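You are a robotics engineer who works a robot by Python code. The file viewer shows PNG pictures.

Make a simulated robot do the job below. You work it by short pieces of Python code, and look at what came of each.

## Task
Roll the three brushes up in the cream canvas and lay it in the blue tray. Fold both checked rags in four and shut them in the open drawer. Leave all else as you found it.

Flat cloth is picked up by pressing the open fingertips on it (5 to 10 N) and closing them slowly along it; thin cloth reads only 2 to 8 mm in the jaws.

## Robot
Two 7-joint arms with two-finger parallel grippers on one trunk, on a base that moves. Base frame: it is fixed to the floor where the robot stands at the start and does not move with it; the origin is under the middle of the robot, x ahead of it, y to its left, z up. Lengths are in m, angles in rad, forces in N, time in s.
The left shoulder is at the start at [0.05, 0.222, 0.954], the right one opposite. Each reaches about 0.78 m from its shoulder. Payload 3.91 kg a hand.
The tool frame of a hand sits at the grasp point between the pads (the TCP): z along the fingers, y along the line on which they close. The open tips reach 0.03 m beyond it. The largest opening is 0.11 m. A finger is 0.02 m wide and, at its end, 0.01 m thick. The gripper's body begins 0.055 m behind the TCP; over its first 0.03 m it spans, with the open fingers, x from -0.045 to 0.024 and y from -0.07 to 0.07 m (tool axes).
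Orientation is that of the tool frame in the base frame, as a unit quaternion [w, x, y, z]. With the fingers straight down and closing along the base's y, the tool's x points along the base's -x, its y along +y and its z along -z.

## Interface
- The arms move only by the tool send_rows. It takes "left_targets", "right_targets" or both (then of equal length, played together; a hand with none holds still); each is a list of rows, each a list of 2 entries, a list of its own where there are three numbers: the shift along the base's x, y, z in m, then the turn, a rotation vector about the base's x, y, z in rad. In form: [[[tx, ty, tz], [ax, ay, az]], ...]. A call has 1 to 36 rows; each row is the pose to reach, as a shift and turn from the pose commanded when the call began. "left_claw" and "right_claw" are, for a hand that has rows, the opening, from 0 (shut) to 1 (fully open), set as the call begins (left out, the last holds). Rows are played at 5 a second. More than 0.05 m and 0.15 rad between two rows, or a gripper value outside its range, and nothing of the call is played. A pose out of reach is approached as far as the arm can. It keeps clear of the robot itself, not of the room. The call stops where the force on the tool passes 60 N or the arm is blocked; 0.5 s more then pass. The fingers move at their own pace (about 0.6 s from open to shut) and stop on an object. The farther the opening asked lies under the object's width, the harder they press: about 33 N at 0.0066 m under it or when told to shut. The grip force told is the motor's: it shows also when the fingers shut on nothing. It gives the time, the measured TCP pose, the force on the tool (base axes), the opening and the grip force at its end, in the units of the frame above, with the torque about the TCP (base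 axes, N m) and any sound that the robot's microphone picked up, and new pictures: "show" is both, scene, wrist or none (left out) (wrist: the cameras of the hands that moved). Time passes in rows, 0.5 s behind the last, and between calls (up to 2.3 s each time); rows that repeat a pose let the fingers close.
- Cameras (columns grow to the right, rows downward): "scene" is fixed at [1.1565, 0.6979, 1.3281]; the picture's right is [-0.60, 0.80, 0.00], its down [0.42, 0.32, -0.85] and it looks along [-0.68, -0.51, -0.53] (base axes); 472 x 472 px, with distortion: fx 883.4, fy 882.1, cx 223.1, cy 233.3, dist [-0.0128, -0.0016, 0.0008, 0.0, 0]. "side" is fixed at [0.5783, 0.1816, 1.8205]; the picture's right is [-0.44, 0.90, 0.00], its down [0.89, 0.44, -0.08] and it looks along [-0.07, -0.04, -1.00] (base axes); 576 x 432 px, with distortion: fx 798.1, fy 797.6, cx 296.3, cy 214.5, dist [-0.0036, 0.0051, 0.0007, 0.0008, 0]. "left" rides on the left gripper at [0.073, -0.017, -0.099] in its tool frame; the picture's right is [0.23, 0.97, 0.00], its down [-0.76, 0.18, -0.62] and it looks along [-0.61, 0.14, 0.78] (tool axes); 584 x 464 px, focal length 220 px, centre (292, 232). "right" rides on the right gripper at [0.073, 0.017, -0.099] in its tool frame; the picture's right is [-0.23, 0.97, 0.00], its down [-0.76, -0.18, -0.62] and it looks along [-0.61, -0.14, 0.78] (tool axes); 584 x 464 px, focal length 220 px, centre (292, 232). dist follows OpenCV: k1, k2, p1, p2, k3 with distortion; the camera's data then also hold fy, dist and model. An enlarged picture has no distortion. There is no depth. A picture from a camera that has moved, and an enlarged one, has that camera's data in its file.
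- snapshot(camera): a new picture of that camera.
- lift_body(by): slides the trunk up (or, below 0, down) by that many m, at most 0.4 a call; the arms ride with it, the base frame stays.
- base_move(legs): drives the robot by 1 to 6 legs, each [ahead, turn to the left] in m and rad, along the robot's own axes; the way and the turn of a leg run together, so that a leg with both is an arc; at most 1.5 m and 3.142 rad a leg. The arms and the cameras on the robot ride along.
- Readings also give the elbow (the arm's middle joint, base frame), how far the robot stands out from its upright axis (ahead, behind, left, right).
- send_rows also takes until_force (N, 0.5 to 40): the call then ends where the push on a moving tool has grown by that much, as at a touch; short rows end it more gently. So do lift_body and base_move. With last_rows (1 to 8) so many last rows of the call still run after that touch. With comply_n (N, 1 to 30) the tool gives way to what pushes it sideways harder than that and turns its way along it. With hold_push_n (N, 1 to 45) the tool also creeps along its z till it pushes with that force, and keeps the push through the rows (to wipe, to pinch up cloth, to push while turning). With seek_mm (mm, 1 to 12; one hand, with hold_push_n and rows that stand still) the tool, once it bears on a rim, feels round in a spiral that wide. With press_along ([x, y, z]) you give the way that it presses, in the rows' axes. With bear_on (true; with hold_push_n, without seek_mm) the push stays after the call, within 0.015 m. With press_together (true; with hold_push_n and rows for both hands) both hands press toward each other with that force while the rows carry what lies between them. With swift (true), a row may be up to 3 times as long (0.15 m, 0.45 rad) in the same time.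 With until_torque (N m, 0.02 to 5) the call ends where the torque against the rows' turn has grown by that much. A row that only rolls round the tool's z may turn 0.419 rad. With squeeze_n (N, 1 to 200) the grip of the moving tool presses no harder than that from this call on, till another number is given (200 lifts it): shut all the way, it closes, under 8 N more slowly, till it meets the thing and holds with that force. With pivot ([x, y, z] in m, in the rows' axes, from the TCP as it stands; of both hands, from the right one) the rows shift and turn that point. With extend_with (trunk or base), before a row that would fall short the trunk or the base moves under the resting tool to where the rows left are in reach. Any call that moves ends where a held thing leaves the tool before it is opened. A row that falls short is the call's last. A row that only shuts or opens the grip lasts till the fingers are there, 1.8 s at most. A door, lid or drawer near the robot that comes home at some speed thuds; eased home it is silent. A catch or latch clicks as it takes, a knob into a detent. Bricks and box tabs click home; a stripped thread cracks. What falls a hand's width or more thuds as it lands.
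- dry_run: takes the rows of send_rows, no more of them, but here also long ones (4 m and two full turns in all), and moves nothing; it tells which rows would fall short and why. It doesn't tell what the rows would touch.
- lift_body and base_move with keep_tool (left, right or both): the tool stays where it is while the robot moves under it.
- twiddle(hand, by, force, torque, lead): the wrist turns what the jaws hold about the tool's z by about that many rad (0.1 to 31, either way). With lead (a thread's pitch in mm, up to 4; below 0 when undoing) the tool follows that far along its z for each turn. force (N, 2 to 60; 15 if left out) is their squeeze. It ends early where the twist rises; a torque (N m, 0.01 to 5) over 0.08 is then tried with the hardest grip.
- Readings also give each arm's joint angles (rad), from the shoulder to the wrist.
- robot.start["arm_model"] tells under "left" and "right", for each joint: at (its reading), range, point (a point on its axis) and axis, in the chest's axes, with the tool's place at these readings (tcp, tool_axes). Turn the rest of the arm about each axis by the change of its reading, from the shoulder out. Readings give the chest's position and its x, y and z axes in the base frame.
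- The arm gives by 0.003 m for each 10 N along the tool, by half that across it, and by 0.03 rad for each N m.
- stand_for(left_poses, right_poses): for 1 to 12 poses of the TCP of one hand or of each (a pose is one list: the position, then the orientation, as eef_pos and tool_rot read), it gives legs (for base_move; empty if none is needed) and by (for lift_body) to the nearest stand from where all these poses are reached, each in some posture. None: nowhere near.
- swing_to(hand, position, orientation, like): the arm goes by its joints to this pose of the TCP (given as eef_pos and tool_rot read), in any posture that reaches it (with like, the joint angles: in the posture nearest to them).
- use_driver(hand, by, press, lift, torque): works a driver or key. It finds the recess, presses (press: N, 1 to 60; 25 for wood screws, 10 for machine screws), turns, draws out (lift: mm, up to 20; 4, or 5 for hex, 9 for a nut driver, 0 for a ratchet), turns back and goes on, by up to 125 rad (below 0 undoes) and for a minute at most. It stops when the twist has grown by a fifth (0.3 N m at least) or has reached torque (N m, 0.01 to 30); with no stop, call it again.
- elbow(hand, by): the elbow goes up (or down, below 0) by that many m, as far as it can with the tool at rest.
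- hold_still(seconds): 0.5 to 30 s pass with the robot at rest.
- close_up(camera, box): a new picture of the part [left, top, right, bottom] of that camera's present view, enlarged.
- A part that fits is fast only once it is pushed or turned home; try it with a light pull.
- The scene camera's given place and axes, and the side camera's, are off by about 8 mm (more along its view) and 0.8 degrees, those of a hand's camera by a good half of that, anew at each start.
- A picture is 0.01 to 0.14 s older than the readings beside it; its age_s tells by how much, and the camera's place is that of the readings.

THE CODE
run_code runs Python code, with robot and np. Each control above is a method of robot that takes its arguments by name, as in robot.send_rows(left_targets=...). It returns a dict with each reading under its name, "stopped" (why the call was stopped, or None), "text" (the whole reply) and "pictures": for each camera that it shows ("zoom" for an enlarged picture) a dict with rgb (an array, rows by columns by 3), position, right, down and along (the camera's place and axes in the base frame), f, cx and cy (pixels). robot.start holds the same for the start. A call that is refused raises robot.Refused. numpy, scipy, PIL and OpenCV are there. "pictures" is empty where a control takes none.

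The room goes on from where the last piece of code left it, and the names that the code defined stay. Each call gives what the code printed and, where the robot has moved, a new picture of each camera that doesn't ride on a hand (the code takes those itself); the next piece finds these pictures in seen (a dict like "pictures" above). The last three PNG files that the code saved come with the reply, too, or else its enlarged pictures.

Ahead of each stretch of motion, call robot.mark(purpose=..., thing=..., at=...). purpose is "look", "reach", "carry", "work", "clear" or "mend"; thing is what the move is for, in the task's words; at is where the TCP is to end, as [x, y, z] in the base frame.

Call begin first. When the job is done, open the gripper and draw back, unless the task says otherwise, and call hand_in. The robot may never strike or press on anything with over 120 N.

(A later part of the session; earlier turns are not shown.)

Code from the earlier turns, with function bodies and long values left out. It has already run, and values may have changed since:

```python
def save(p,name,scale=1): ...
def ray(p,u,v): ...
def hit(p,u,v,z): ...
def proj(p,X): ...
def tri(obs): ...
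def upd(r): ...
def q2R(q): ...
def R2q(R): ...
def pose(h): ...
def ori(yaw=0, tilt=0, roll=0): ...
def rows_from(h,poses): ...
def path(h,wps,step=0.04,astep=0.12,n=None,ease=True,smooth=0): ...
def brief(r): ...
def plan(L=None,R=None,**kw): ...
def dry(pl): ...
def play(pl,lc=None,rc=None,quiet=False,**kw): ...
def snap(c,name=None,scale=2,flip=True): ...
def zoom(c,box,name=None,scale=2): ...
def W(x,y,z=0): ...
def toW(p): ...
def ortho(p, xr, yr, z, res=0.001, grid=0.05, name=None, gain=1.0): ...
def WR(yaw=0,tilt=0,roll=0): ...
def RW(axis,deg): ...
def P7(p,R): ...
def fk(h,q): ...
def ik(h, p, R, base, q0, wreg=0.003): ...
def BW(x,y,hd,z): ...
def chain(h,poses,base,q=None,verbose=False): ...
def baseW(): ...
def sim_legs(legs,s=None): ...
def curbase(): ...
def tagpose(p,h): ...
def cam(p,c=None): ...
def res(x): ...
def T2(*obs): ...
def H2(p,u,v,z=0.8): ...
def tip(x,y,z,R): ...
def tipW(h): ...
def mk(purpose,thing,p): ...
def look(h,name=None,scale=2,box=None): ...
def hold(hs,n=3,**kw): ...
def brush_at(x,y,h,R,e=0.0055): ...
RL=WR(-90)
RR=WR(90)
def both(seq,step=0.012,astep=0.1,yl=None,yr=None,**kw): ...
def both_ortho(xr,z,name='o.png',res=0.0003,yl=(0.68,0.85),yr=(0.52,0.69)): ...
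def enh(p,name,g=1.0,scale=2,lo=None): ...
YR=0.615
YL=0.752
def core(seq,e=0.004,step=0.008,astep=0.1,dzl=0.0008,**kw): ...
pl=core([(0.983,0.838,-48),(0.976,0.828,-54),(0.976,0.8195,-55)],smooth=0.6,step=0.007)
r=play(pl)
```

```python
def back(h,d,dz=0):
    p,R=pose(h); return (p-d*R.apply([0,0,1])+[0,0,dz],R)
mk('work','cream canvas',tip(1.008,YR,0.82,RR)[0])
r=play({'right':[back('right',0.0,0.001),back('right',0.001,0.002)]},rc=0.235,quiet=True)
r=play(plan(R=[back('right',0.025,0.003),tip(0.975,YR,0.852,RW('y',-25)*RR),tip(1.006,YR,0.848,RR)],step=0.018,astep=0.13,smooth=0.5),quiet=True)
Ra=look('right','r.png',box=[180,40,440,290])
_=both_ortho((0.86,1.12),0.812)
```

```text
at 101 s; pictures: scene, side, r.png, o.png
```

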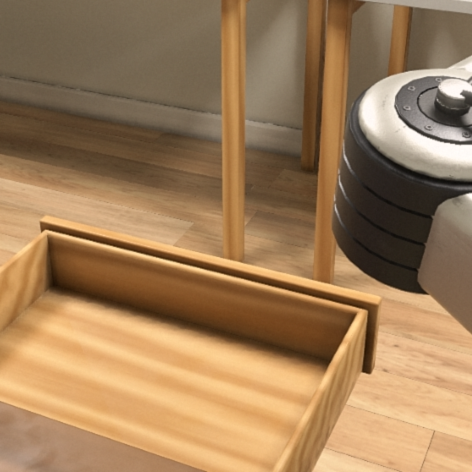

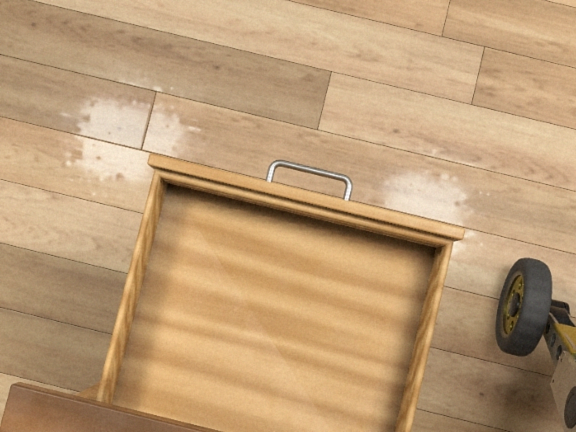

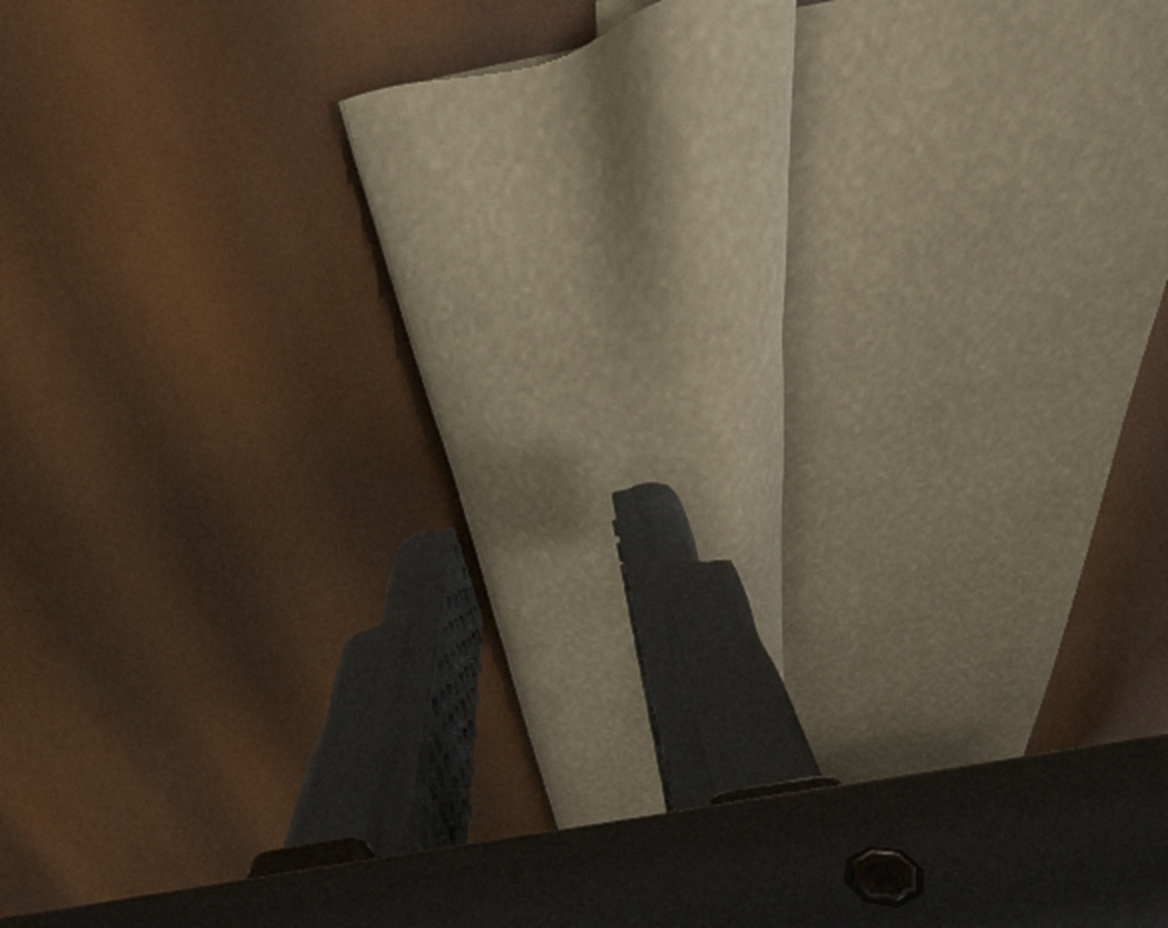

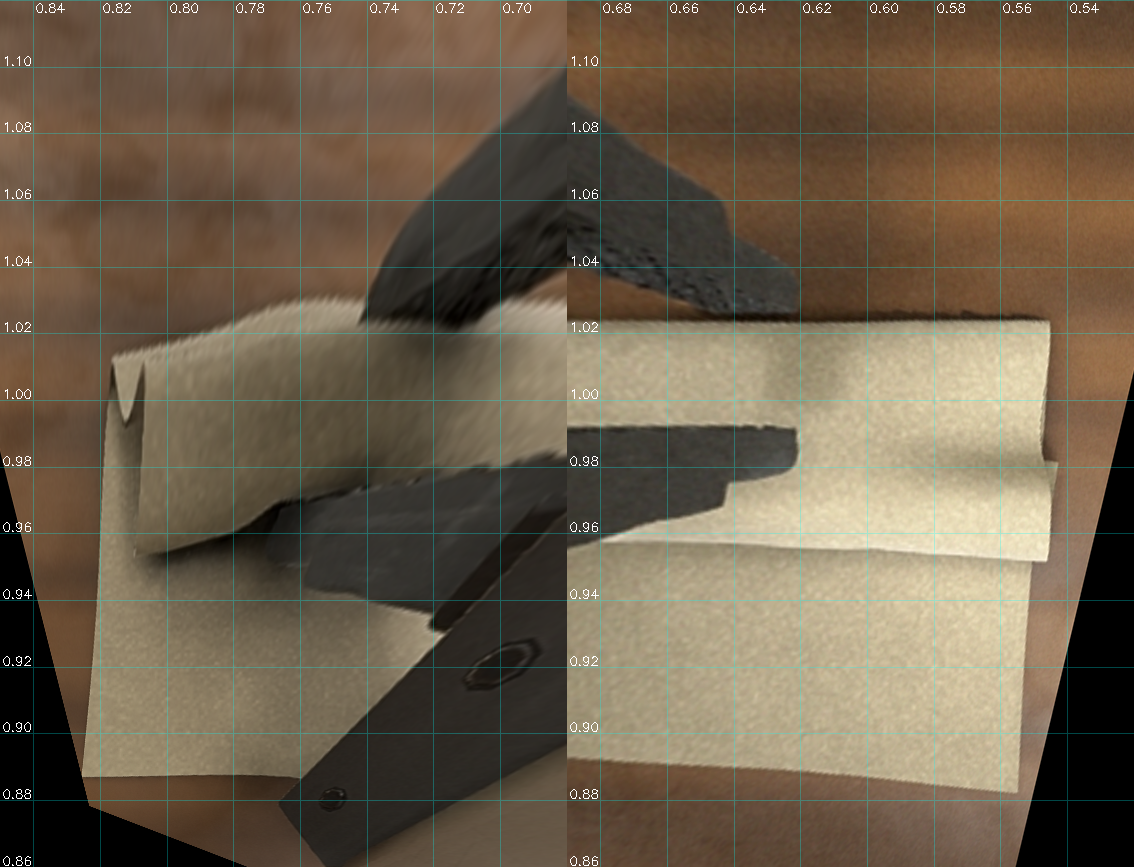

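```python
r=play(plan(R=[tip(1.004,YR,0.83,RR),tip(1.004,YR,0.8195,RR)],step=0.008),rc=0.03,quiet=True); print(r['right_force'],tipW('right'))
r=play({'left':[back('left',0.0,0.001),back('left',0.001,0.002)]},lc=0.235,quiet=True)
r=play(plan(L=[back('left',0.025,0.003),tip(0.975,YL,0.85,RW('y',-25)*RL),tip(1.004,YL,0.846,RL)],step=0.018,astep=0.13,smooth=0.5),quiet=True)
La=look('left','l.png',box=[160,20,420,290])
_=both_ortho((0.86,1.12),0.812)
```

```text
[0.1, -1.1, 2.0] [1.004  0.6149 0.8189]
at 106 s; pictures: scene, side, l.png, o.png
```

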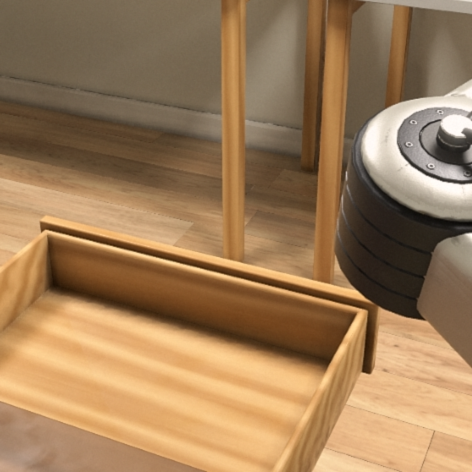

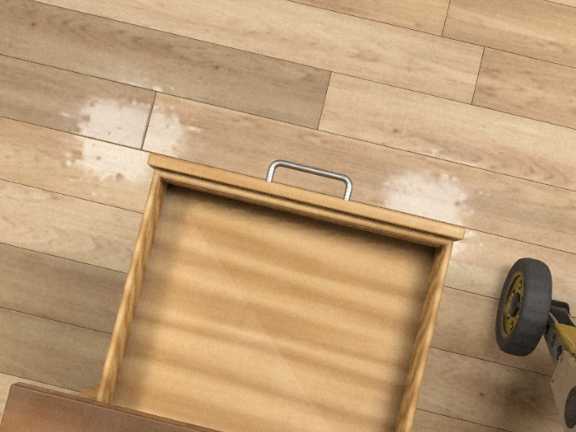

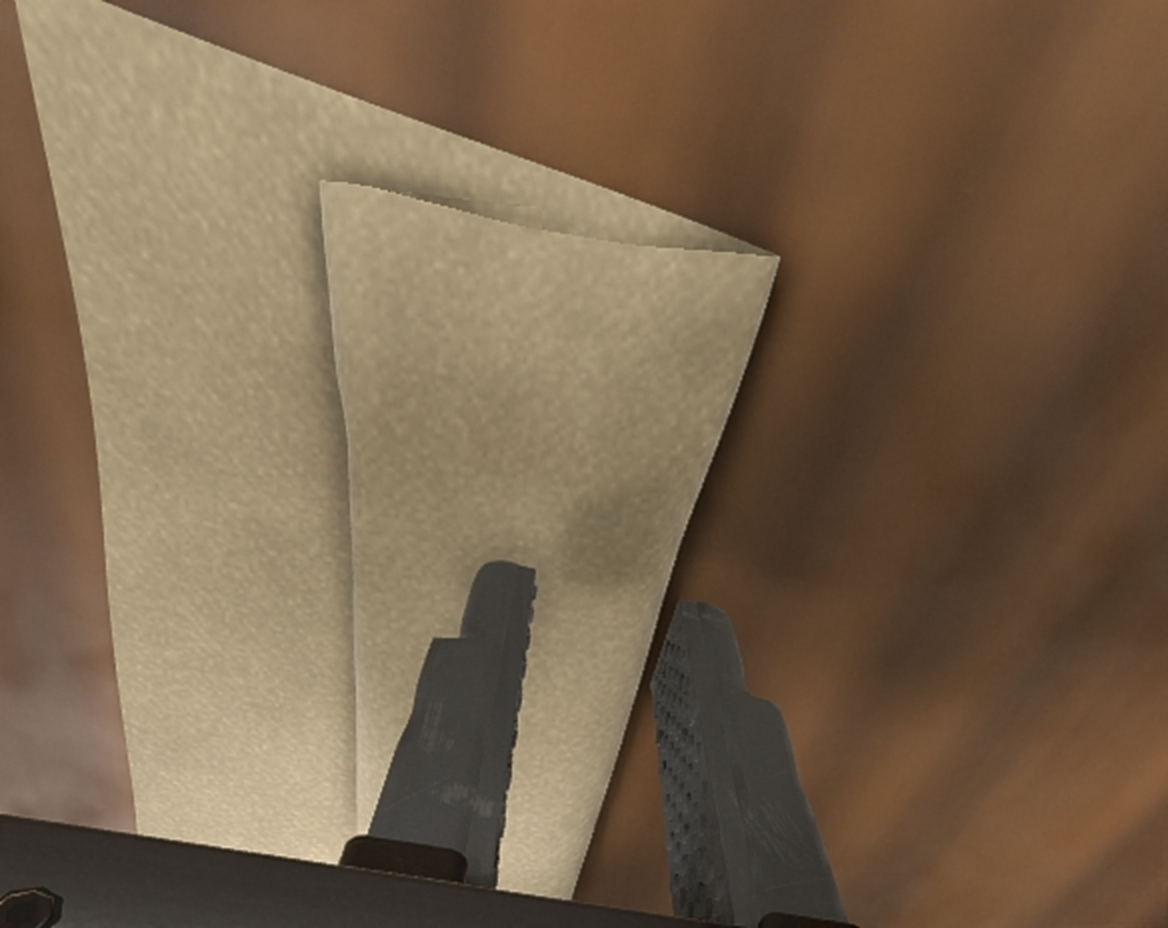

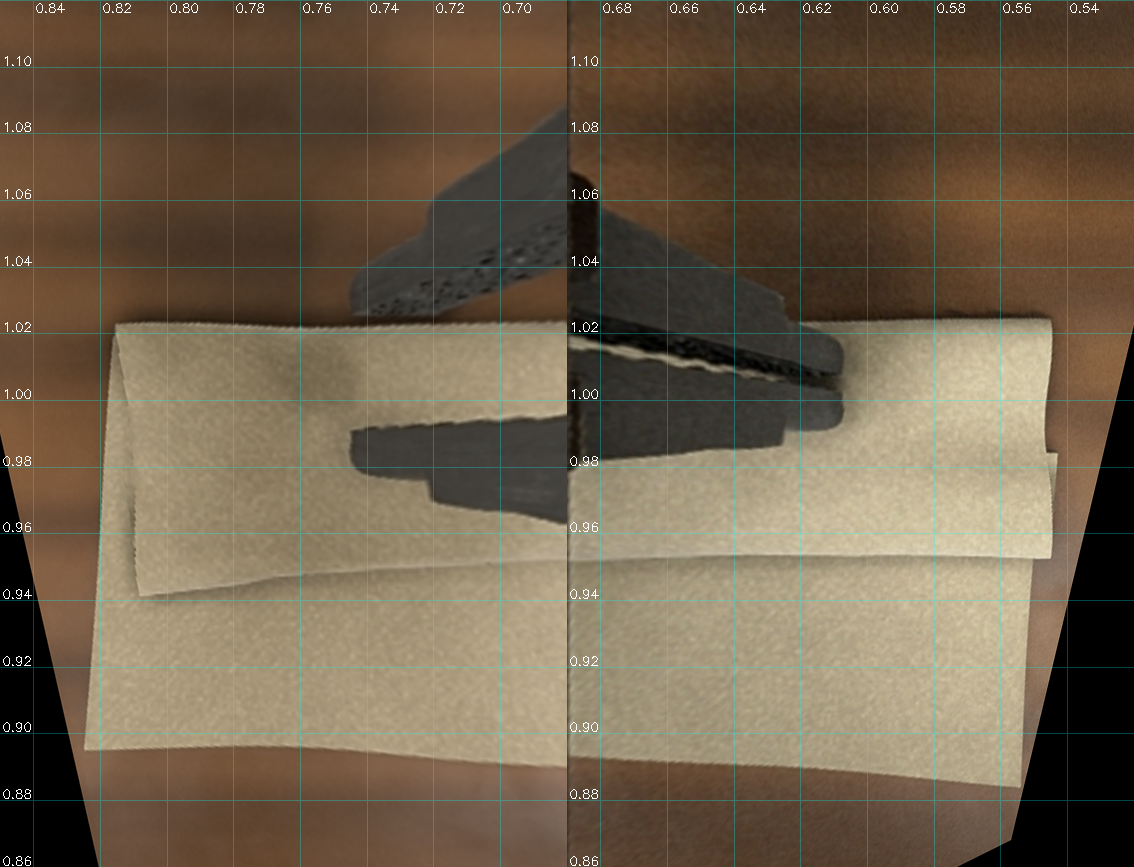

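```python
R10L,R10R=RW('y',-10)*RL,RW('y',-10)*RR
pl=plan(L=[tip(0.95,YL,0.848,RW('y',-6)*RL),tip(0.928,YL,0.83,R10L),tip(0.928,YL,0.8045,R10L)],R=[tip(1.002,YR,0.842,RR),tip(0.95,YR,0.845,RW('y',-6)*RR),tip(0.931,YR,0.83,R10R),tip(0.931,YR,0.8035,R10R)],step=0.016,smooth=0.4)
mk('work','cream canvas',pl['left'][-1][0])
r=play(pl,lc=0.14,rc=0.14,quiet=True)
r=hold(['left','right'],3,hold_push_n=5); print(tipW('left'),tipW('right'))
_=both_ortho((0.85,1.08),0.81)
La=look('left','l.png',box=[180,20,460,290])
```

```text
t=109.6 stopped=None
 left p=[0.7315, 0.9392, 0.8343] F=[-3.0, 0.3, 4.6] op=0.0158 gf=0.4
 right p=[0.7648, 0.8065, 0.8336] F=[0.3, -0.2, 4.4] op=0.0155 gf=0.0
[0.928  0.7521 0.8048] [0.9308 0.6153 0.8041]
at 110 s; pictures: scene, side, o.png, l.png
```

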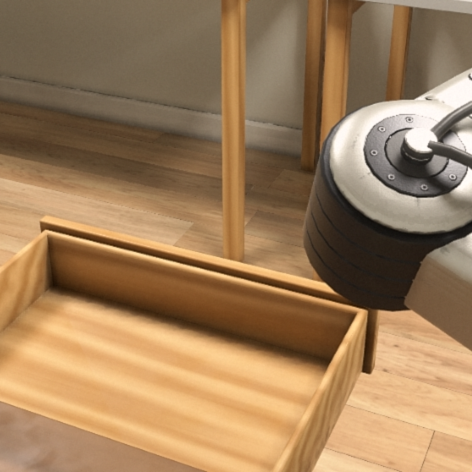

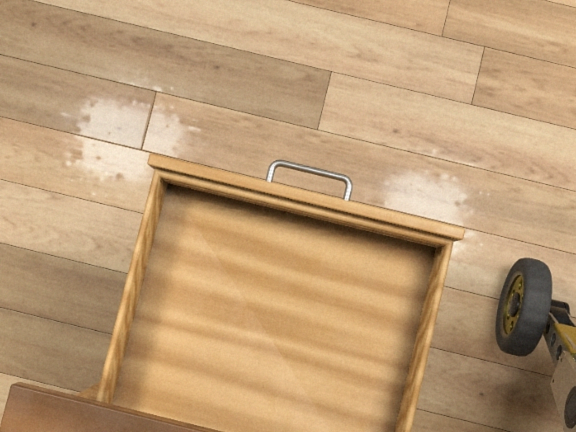

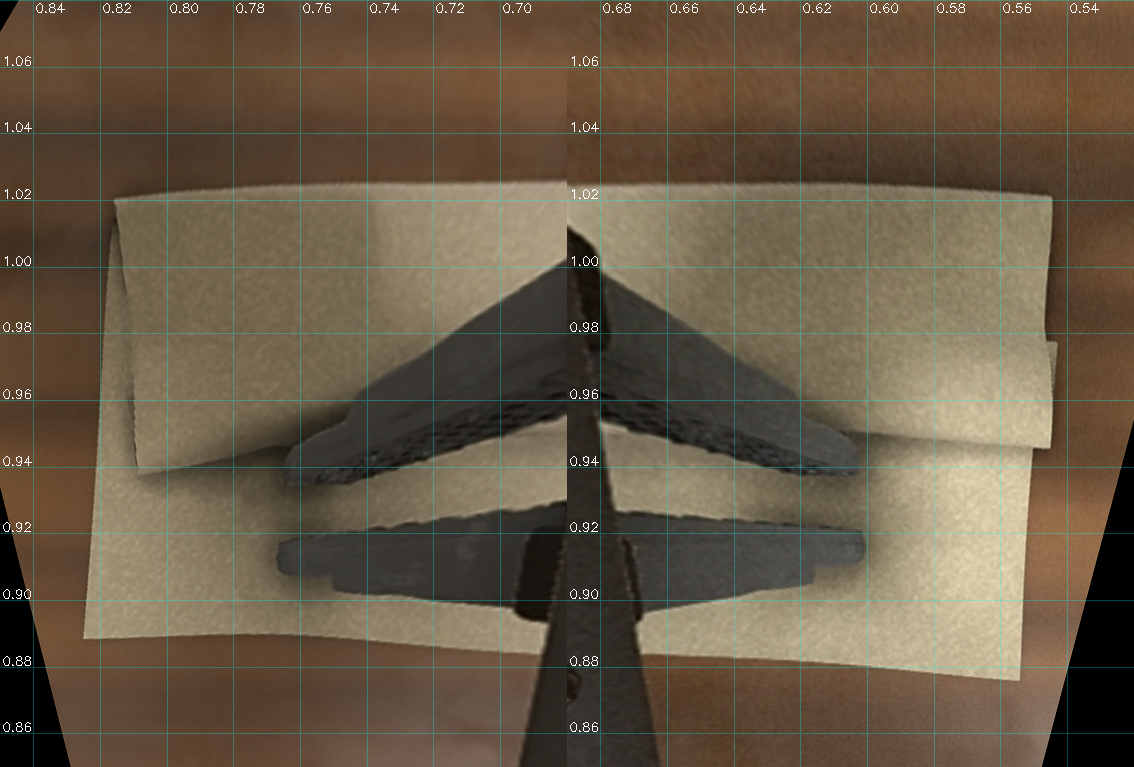

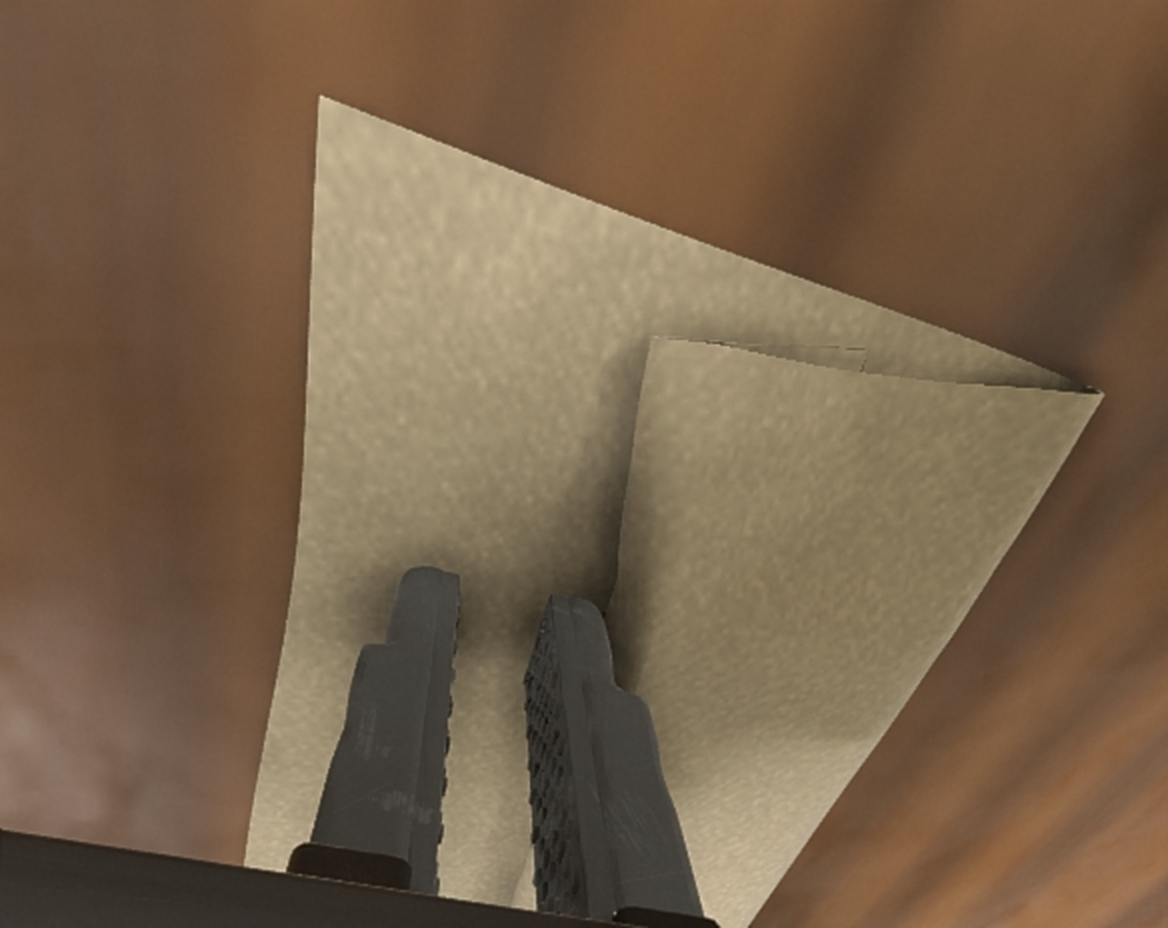

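```python
def spread(dx,tilt,claw,dz=0):
    pl={}
    for h,Rh in(('left',RL),('right',RR)):
        t=tipW(h); pl[h]=path(h,[tip(t[0]+dx,t[1],t[2]+dz,RW('y',tilt)*Rh)],n=2,ease=False); pl[h].append(pl[h][-1])
    return play(pl,lc=claw,rc=claw,hold_push_n=5)
r=spread(0.009,-7,0.31,0.0002); print(tipW('left'),tipW('right'))
_=both_ortho((0.85,1.08),0.81)
La=look('left','l.png',box=[180,20,460,290])
```

```text
t=110.6 stopped=None
 left p=[0.741, 0.9416, 0.8348] F=[-1.9, -0.4, 1.2] op=0.0338 gf=0.0
 right p=[0.7746, 0.8081, 0.8341] F=[-0.8, -0.3, 1.1] op=0.0344 gf=0.0
[0.9362 0.7524 0.805 ] [0.9391 0.6149 0.8043]
at 111 s; pictures: scene, side, o.png, l.png
```

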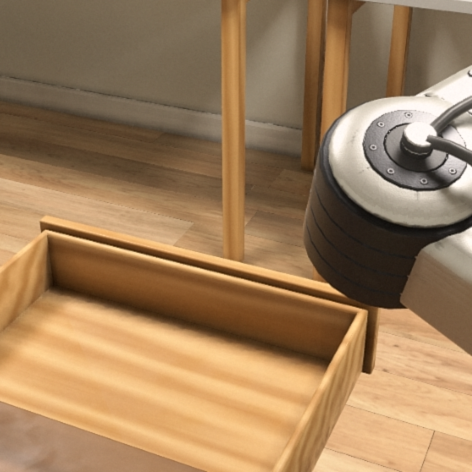

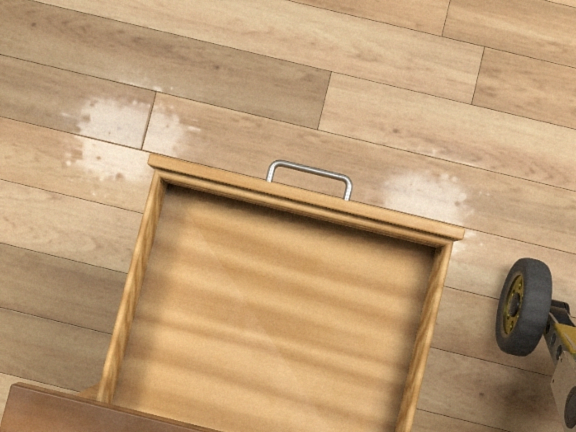

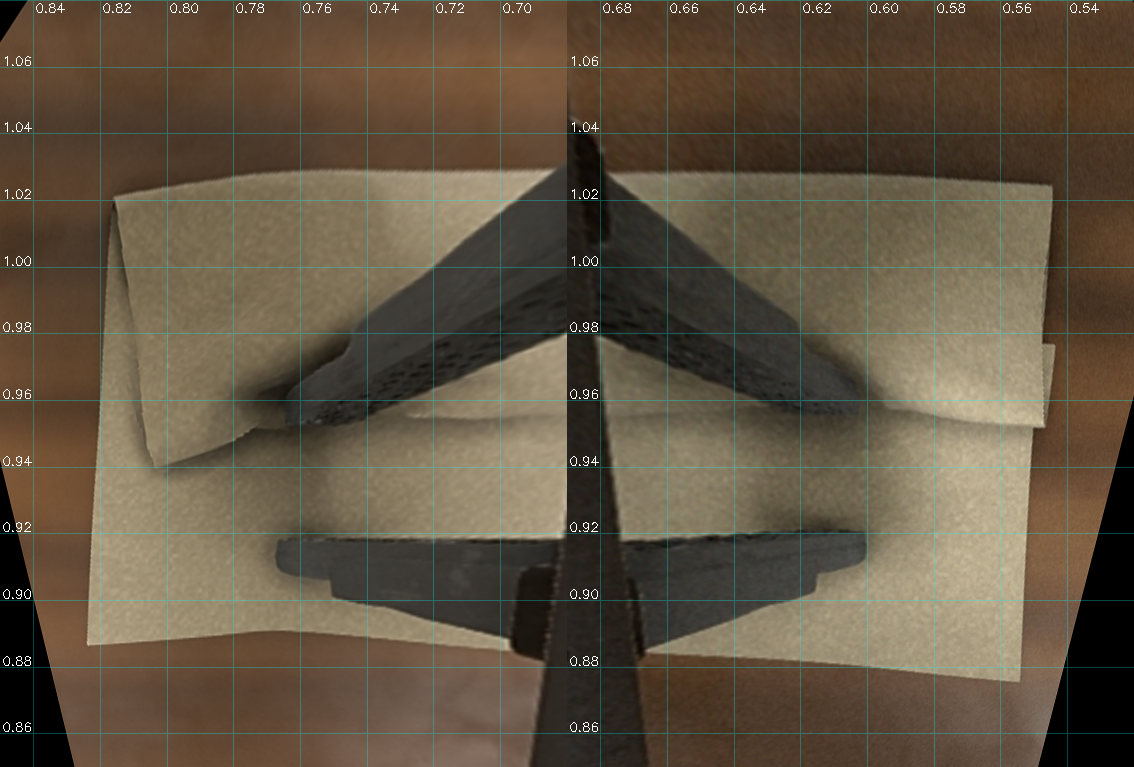

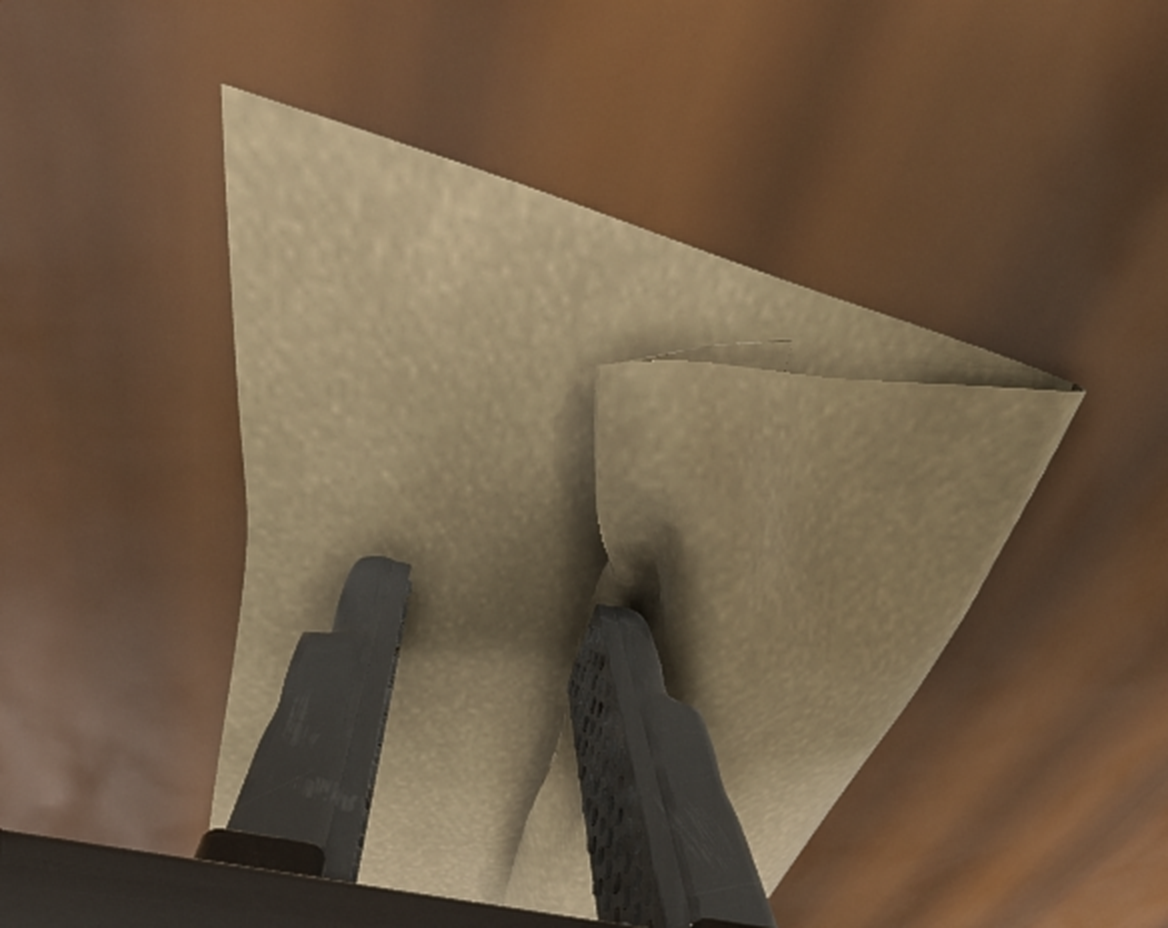

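```python
pl={}
for h,Rh in(('left',RL),('right',RR)):
    t=tipW(h); pl[h]=path(h,[tip(t[0],t[1],t[2]-0.0018,RW('y',-3.5)*Rh)],n=1,ease=False)*3
r=play(pl,hold_push_n=6); print(tipW('left'),tipW('right'))
r=spread(0.011,-2.5,0.51,0.0); print(tipW('left'),tipW('right'))
_=both_ortho((0.85,1.08),0.81)
La=look('left','l.png',box=[180,20,460,290]);Ra=look('right','r.png',box=[140,0,420,270])
```

```text
t=111.7 stopped=None
 left p=[0.7438, 0.9421, 0.833] F=[-1.7, 0.3, 5.4] op=0.0337 gf=0.0
 right p=[0.7773, 0.8093, 0.8324] F=[0.6, -0.9, 6.8] op=0.0344 gf=0.1
[0.937  0.7523 0.803 ] [0.9401 0.6154 0.8025]
t=112.6 stopped=None
 left p=[0.7544, 0.9443, 0.8334] F=[-3.3, -1.1, 5.1] op=0.0556 gf=0.1
 right p=[0.7875, 0.8116, 0.8327] F=[-2.1, -0.8, 2.9] op=0.056 gf=0.0
[0.9477 0.752  0.8034] [0.9502 0.6153 0.8027]
at 113 s; pictures: scene, side, o.png, l.png, r.png
```

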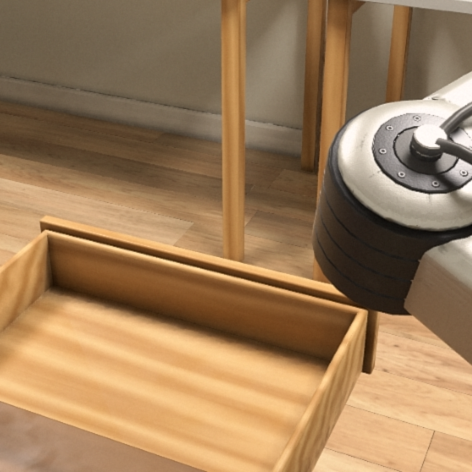

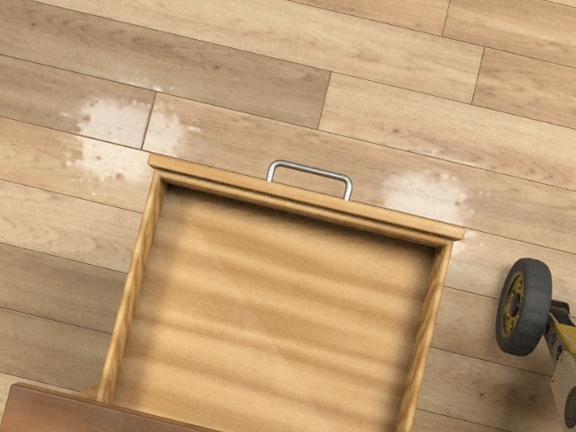

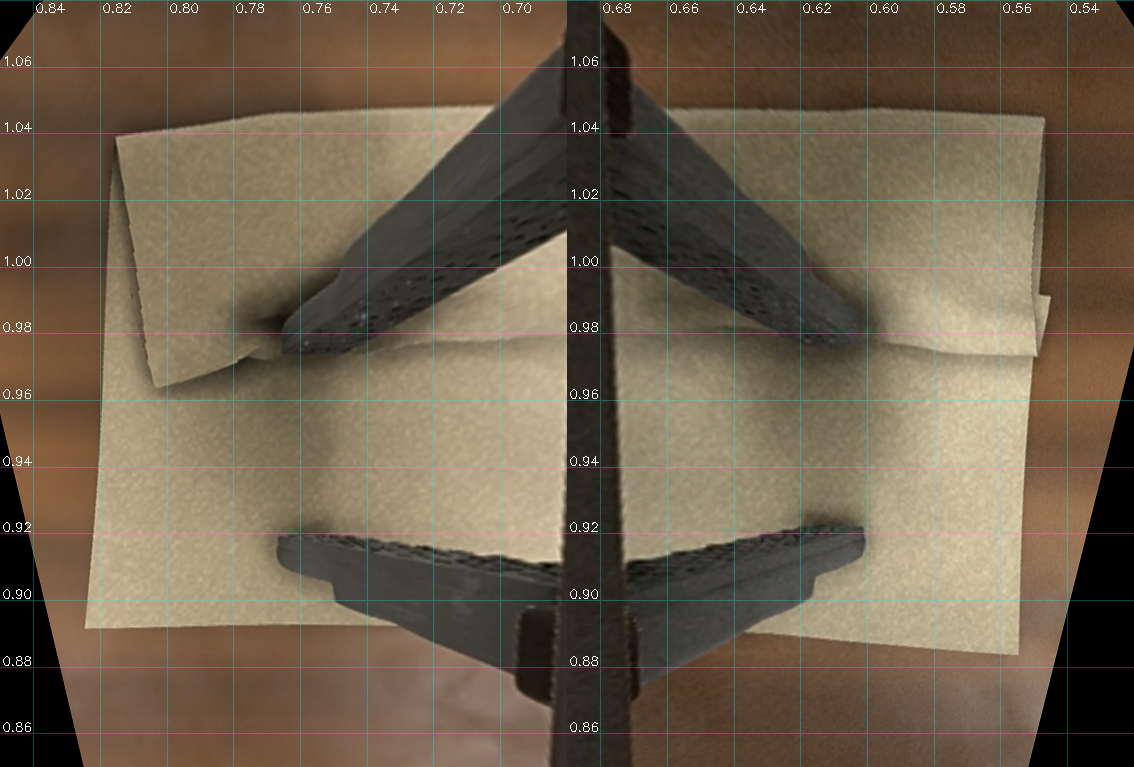

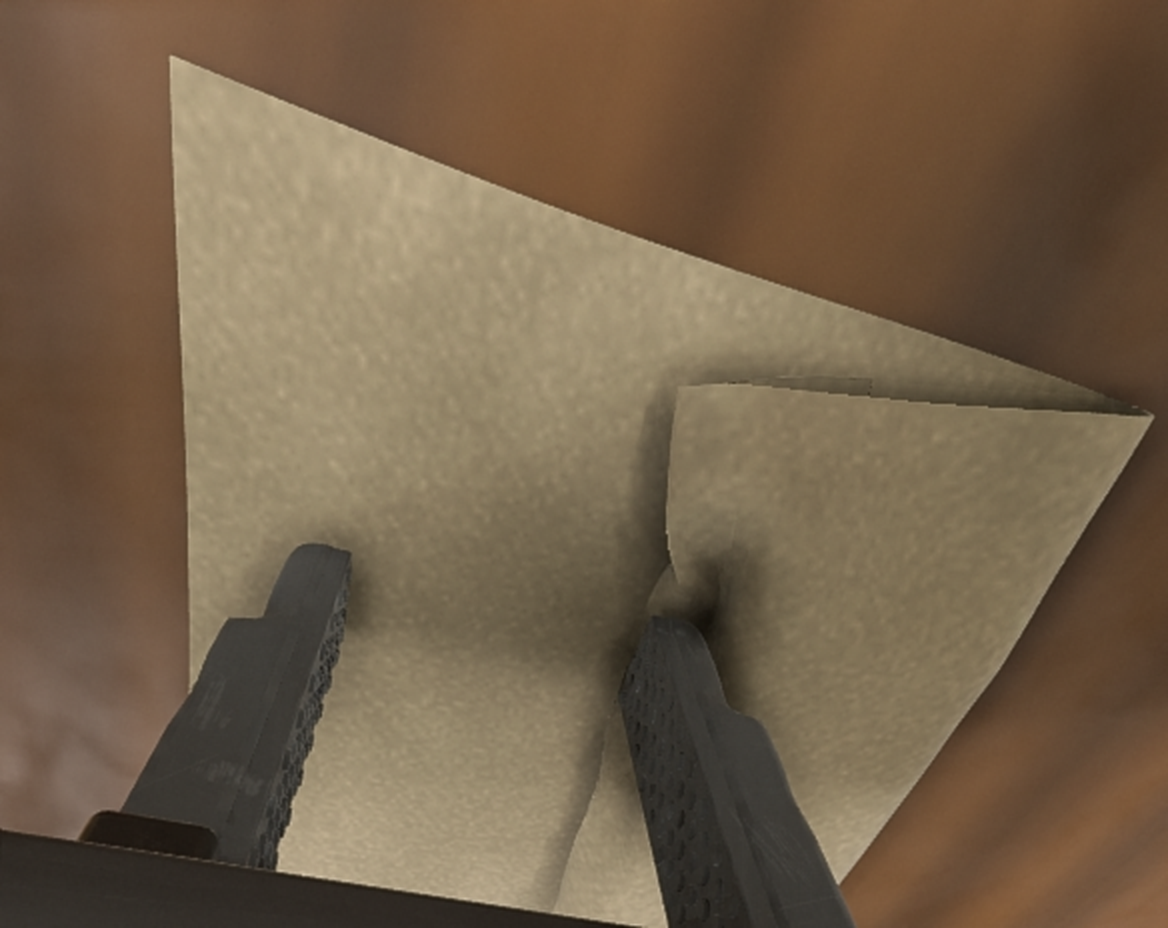

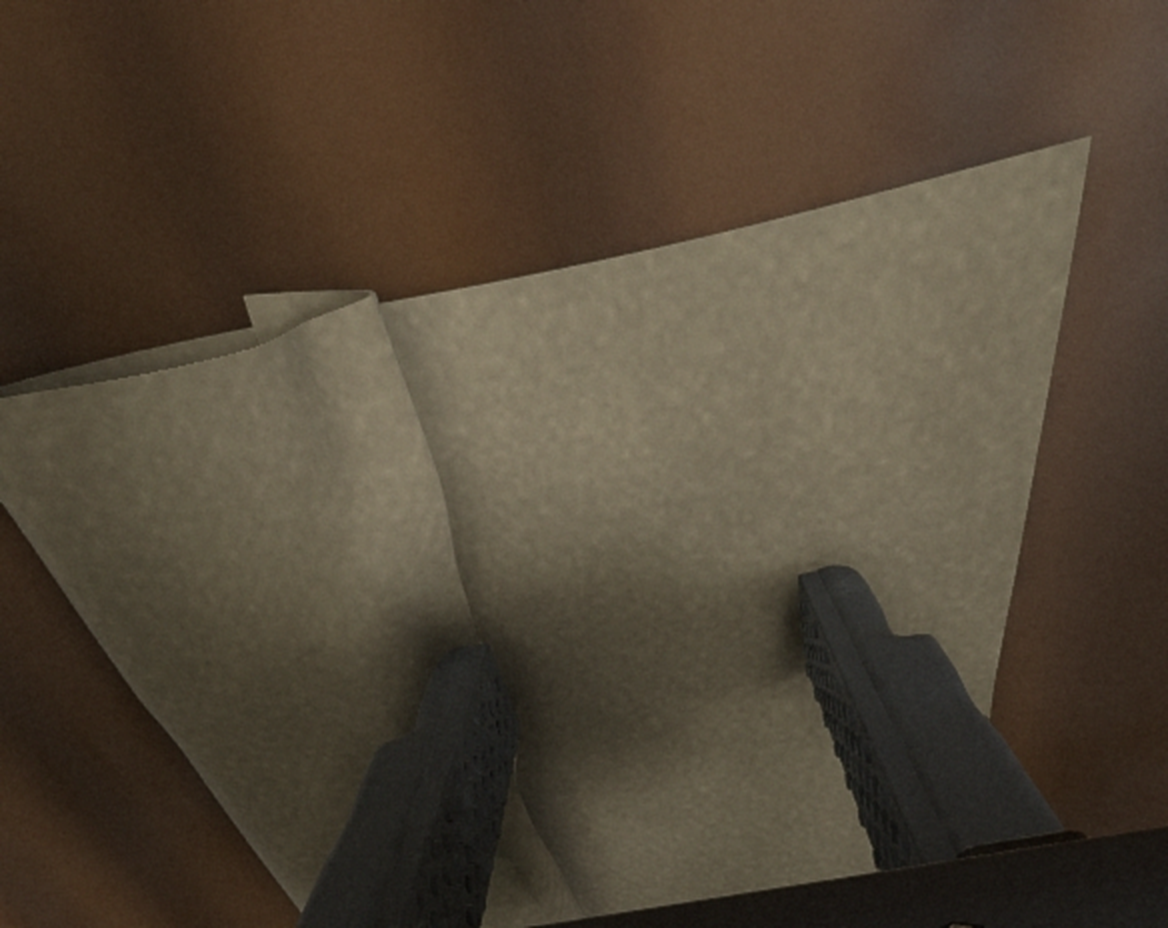

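```python
pl=plan(L=[tip(0.944,YL,0.838,RL)],R=[tip(0.946,YR,0.838,RR)],step=0.018)
mk('work','cream canvas',tip(1.024,YL,0.82,RL)[0])
r=play(pl,quiet=True)
pl=plan(L=[tip(1.015,YL,0.842,RL),tip(1.025,YL,0.83,RL)],R=[tip(1.015,YR,0.842,RR),tip(1.025,YR,0.83,RR)],step=0.022,smooth=0.4)
r=play(pl,lc=0.03,rc=0.03)
_=both_ortho((0.85,1.08),0.81)
La=look('left','l.png',box=[130,20,410,290]);Ra=look('right','r.png',box=[190,0,470,270])
```

```text
t=115.3 stopped=None
 left p=[0.8307, 0.9626, 0.8601] F=[-1.9, -1.3, 0.3] op=0.0077 gf=0.1
 right p=[0.8619, 0.8294, 0.8603] F=[-0.2, -1.2, 0.5] op=0.0086 gf=0.0
at 115 s; pictures: scene, side, o.png, l.png, r.png
```

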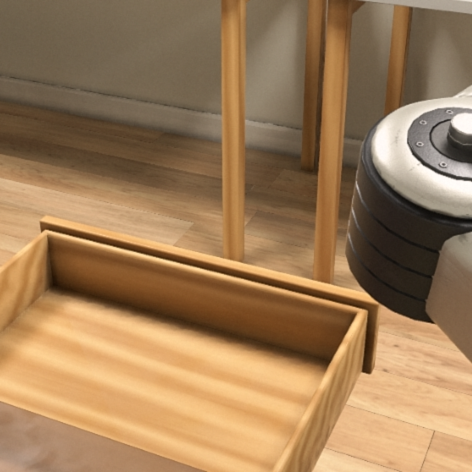

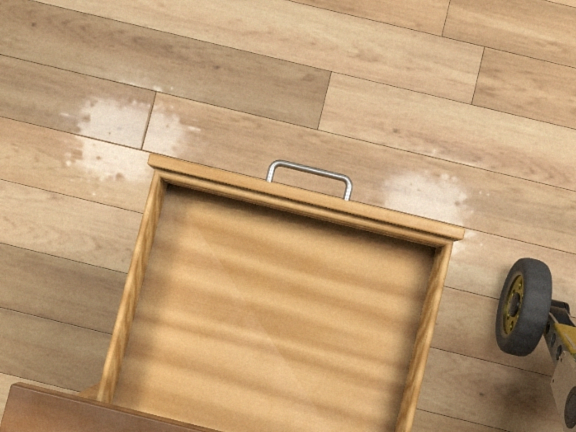

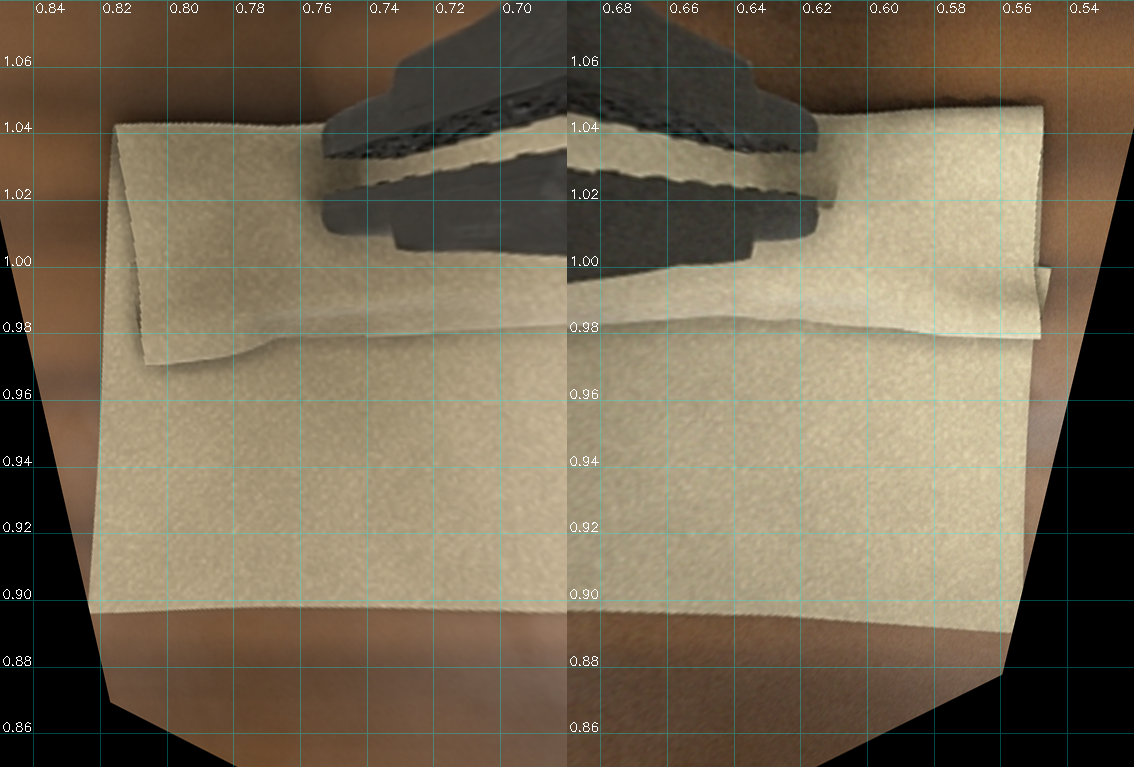

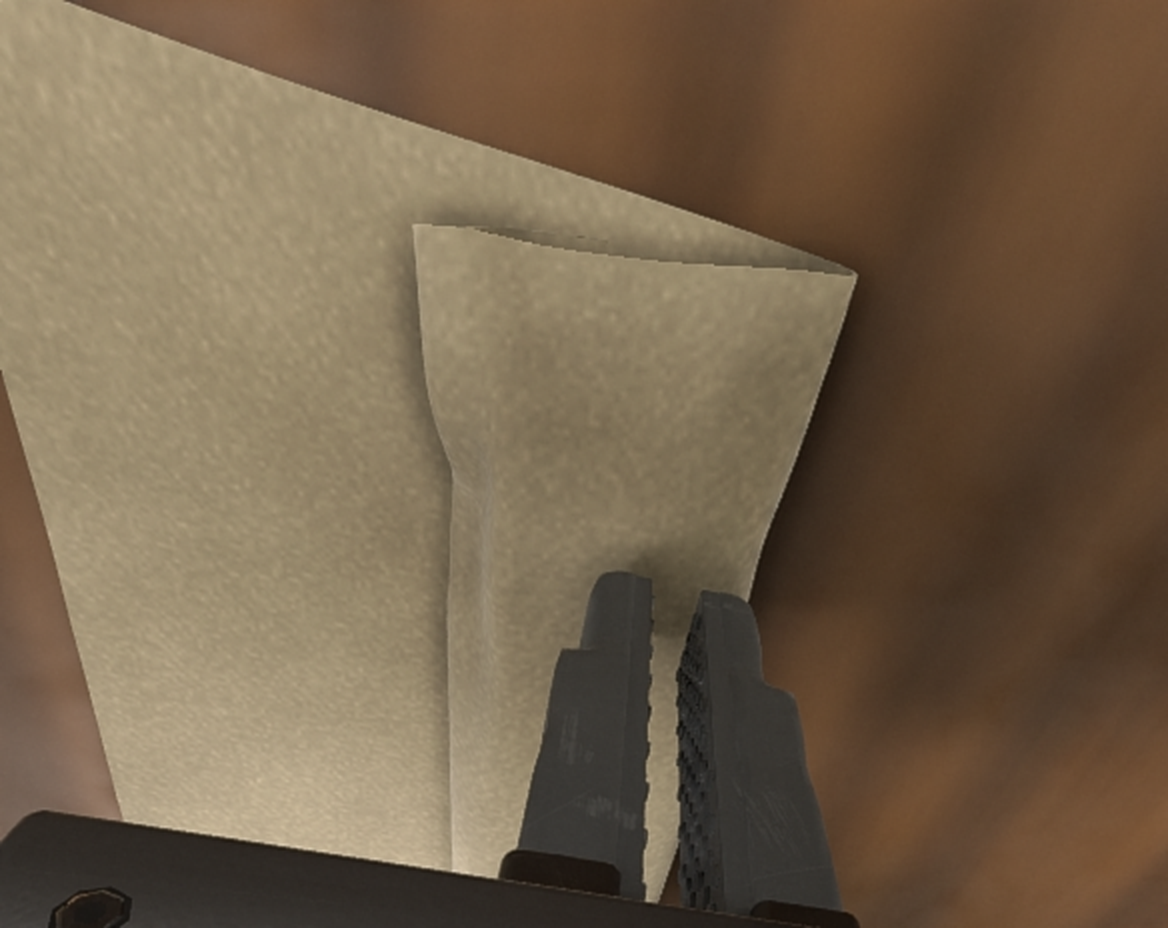

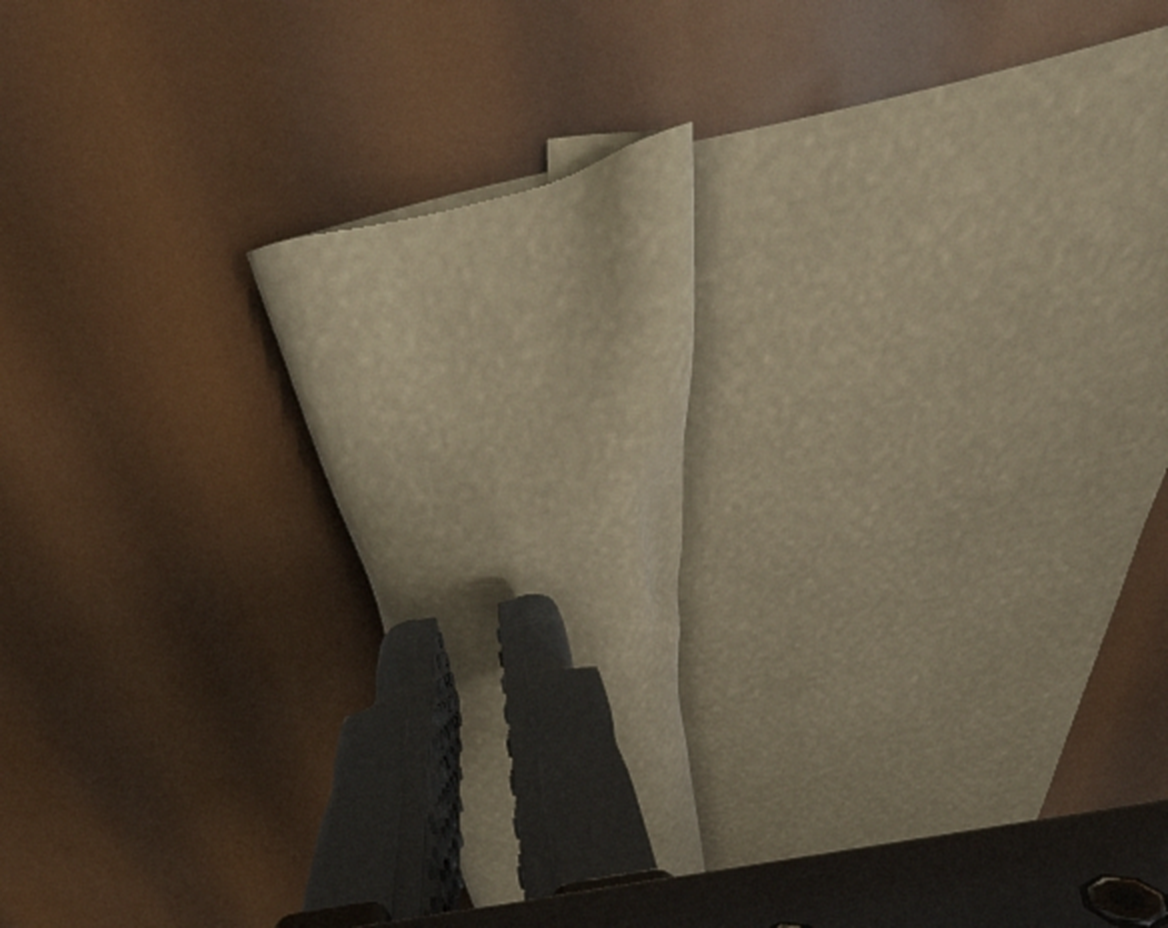

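```python
r=play(plan(L=[tip(1.025,YL,0.8198,RL)],R=[tip(1.025,YR,0.819,RR)],n=2,ease=False),quiet=True)
r=hold(['left','right'],2,hold_push_n=4); print(tipW('left'),tipW('right'))
def drag(dx,f=4,step=0.006):
    pl={}
    for h in('left','right'):
        p,R=pose(h); pl[h]=path(h,[(p+W(dx,0,0),R)],step=step)
    r=play(pl,hold_push_n=f); print(tipW('left'),tipW('right')); return r
mk('work','cream canvas',tip(0.96,YL,0.82,RL)[0])
r=drag(-0.06)
_=both_ortho((0.85,1.08),0.81)
La=look('left','l.png',box=[160,20,440,290]);Ra=look('right','r.png',box=[160,0,440,270])
```

```text
t=117.8 stopped=None
 left p=[0.8318, 0.962, 0.849] F=[-1.5, -1.3, 5.8] op=0.0034 gf=0.1
 right p=[0.8618, 0.8278, 0.8482] F=[-0.9, -0.2, 3.3] op=0.0036 gf=0.0
[1.0256 0.7519 0.819 ] [1.0248 0.6144 0.8182]
t=120.8 stopped=None
 left p=[0.7742, 0.9481, 0.8489] F=[0.6, -0.1, 5.5] op=0.0038 gf=0.0
 right p=[0.8033, 0.8144, 0.8486] F=[1.1, 0.0, 3.8] op=0.0038 gf=0.1
[0.9666 0.7512 0.8189] [0.9649 0.6145 0.8186]
at 121 s; pictures: scene, side, o.png, l.png, r.png
```

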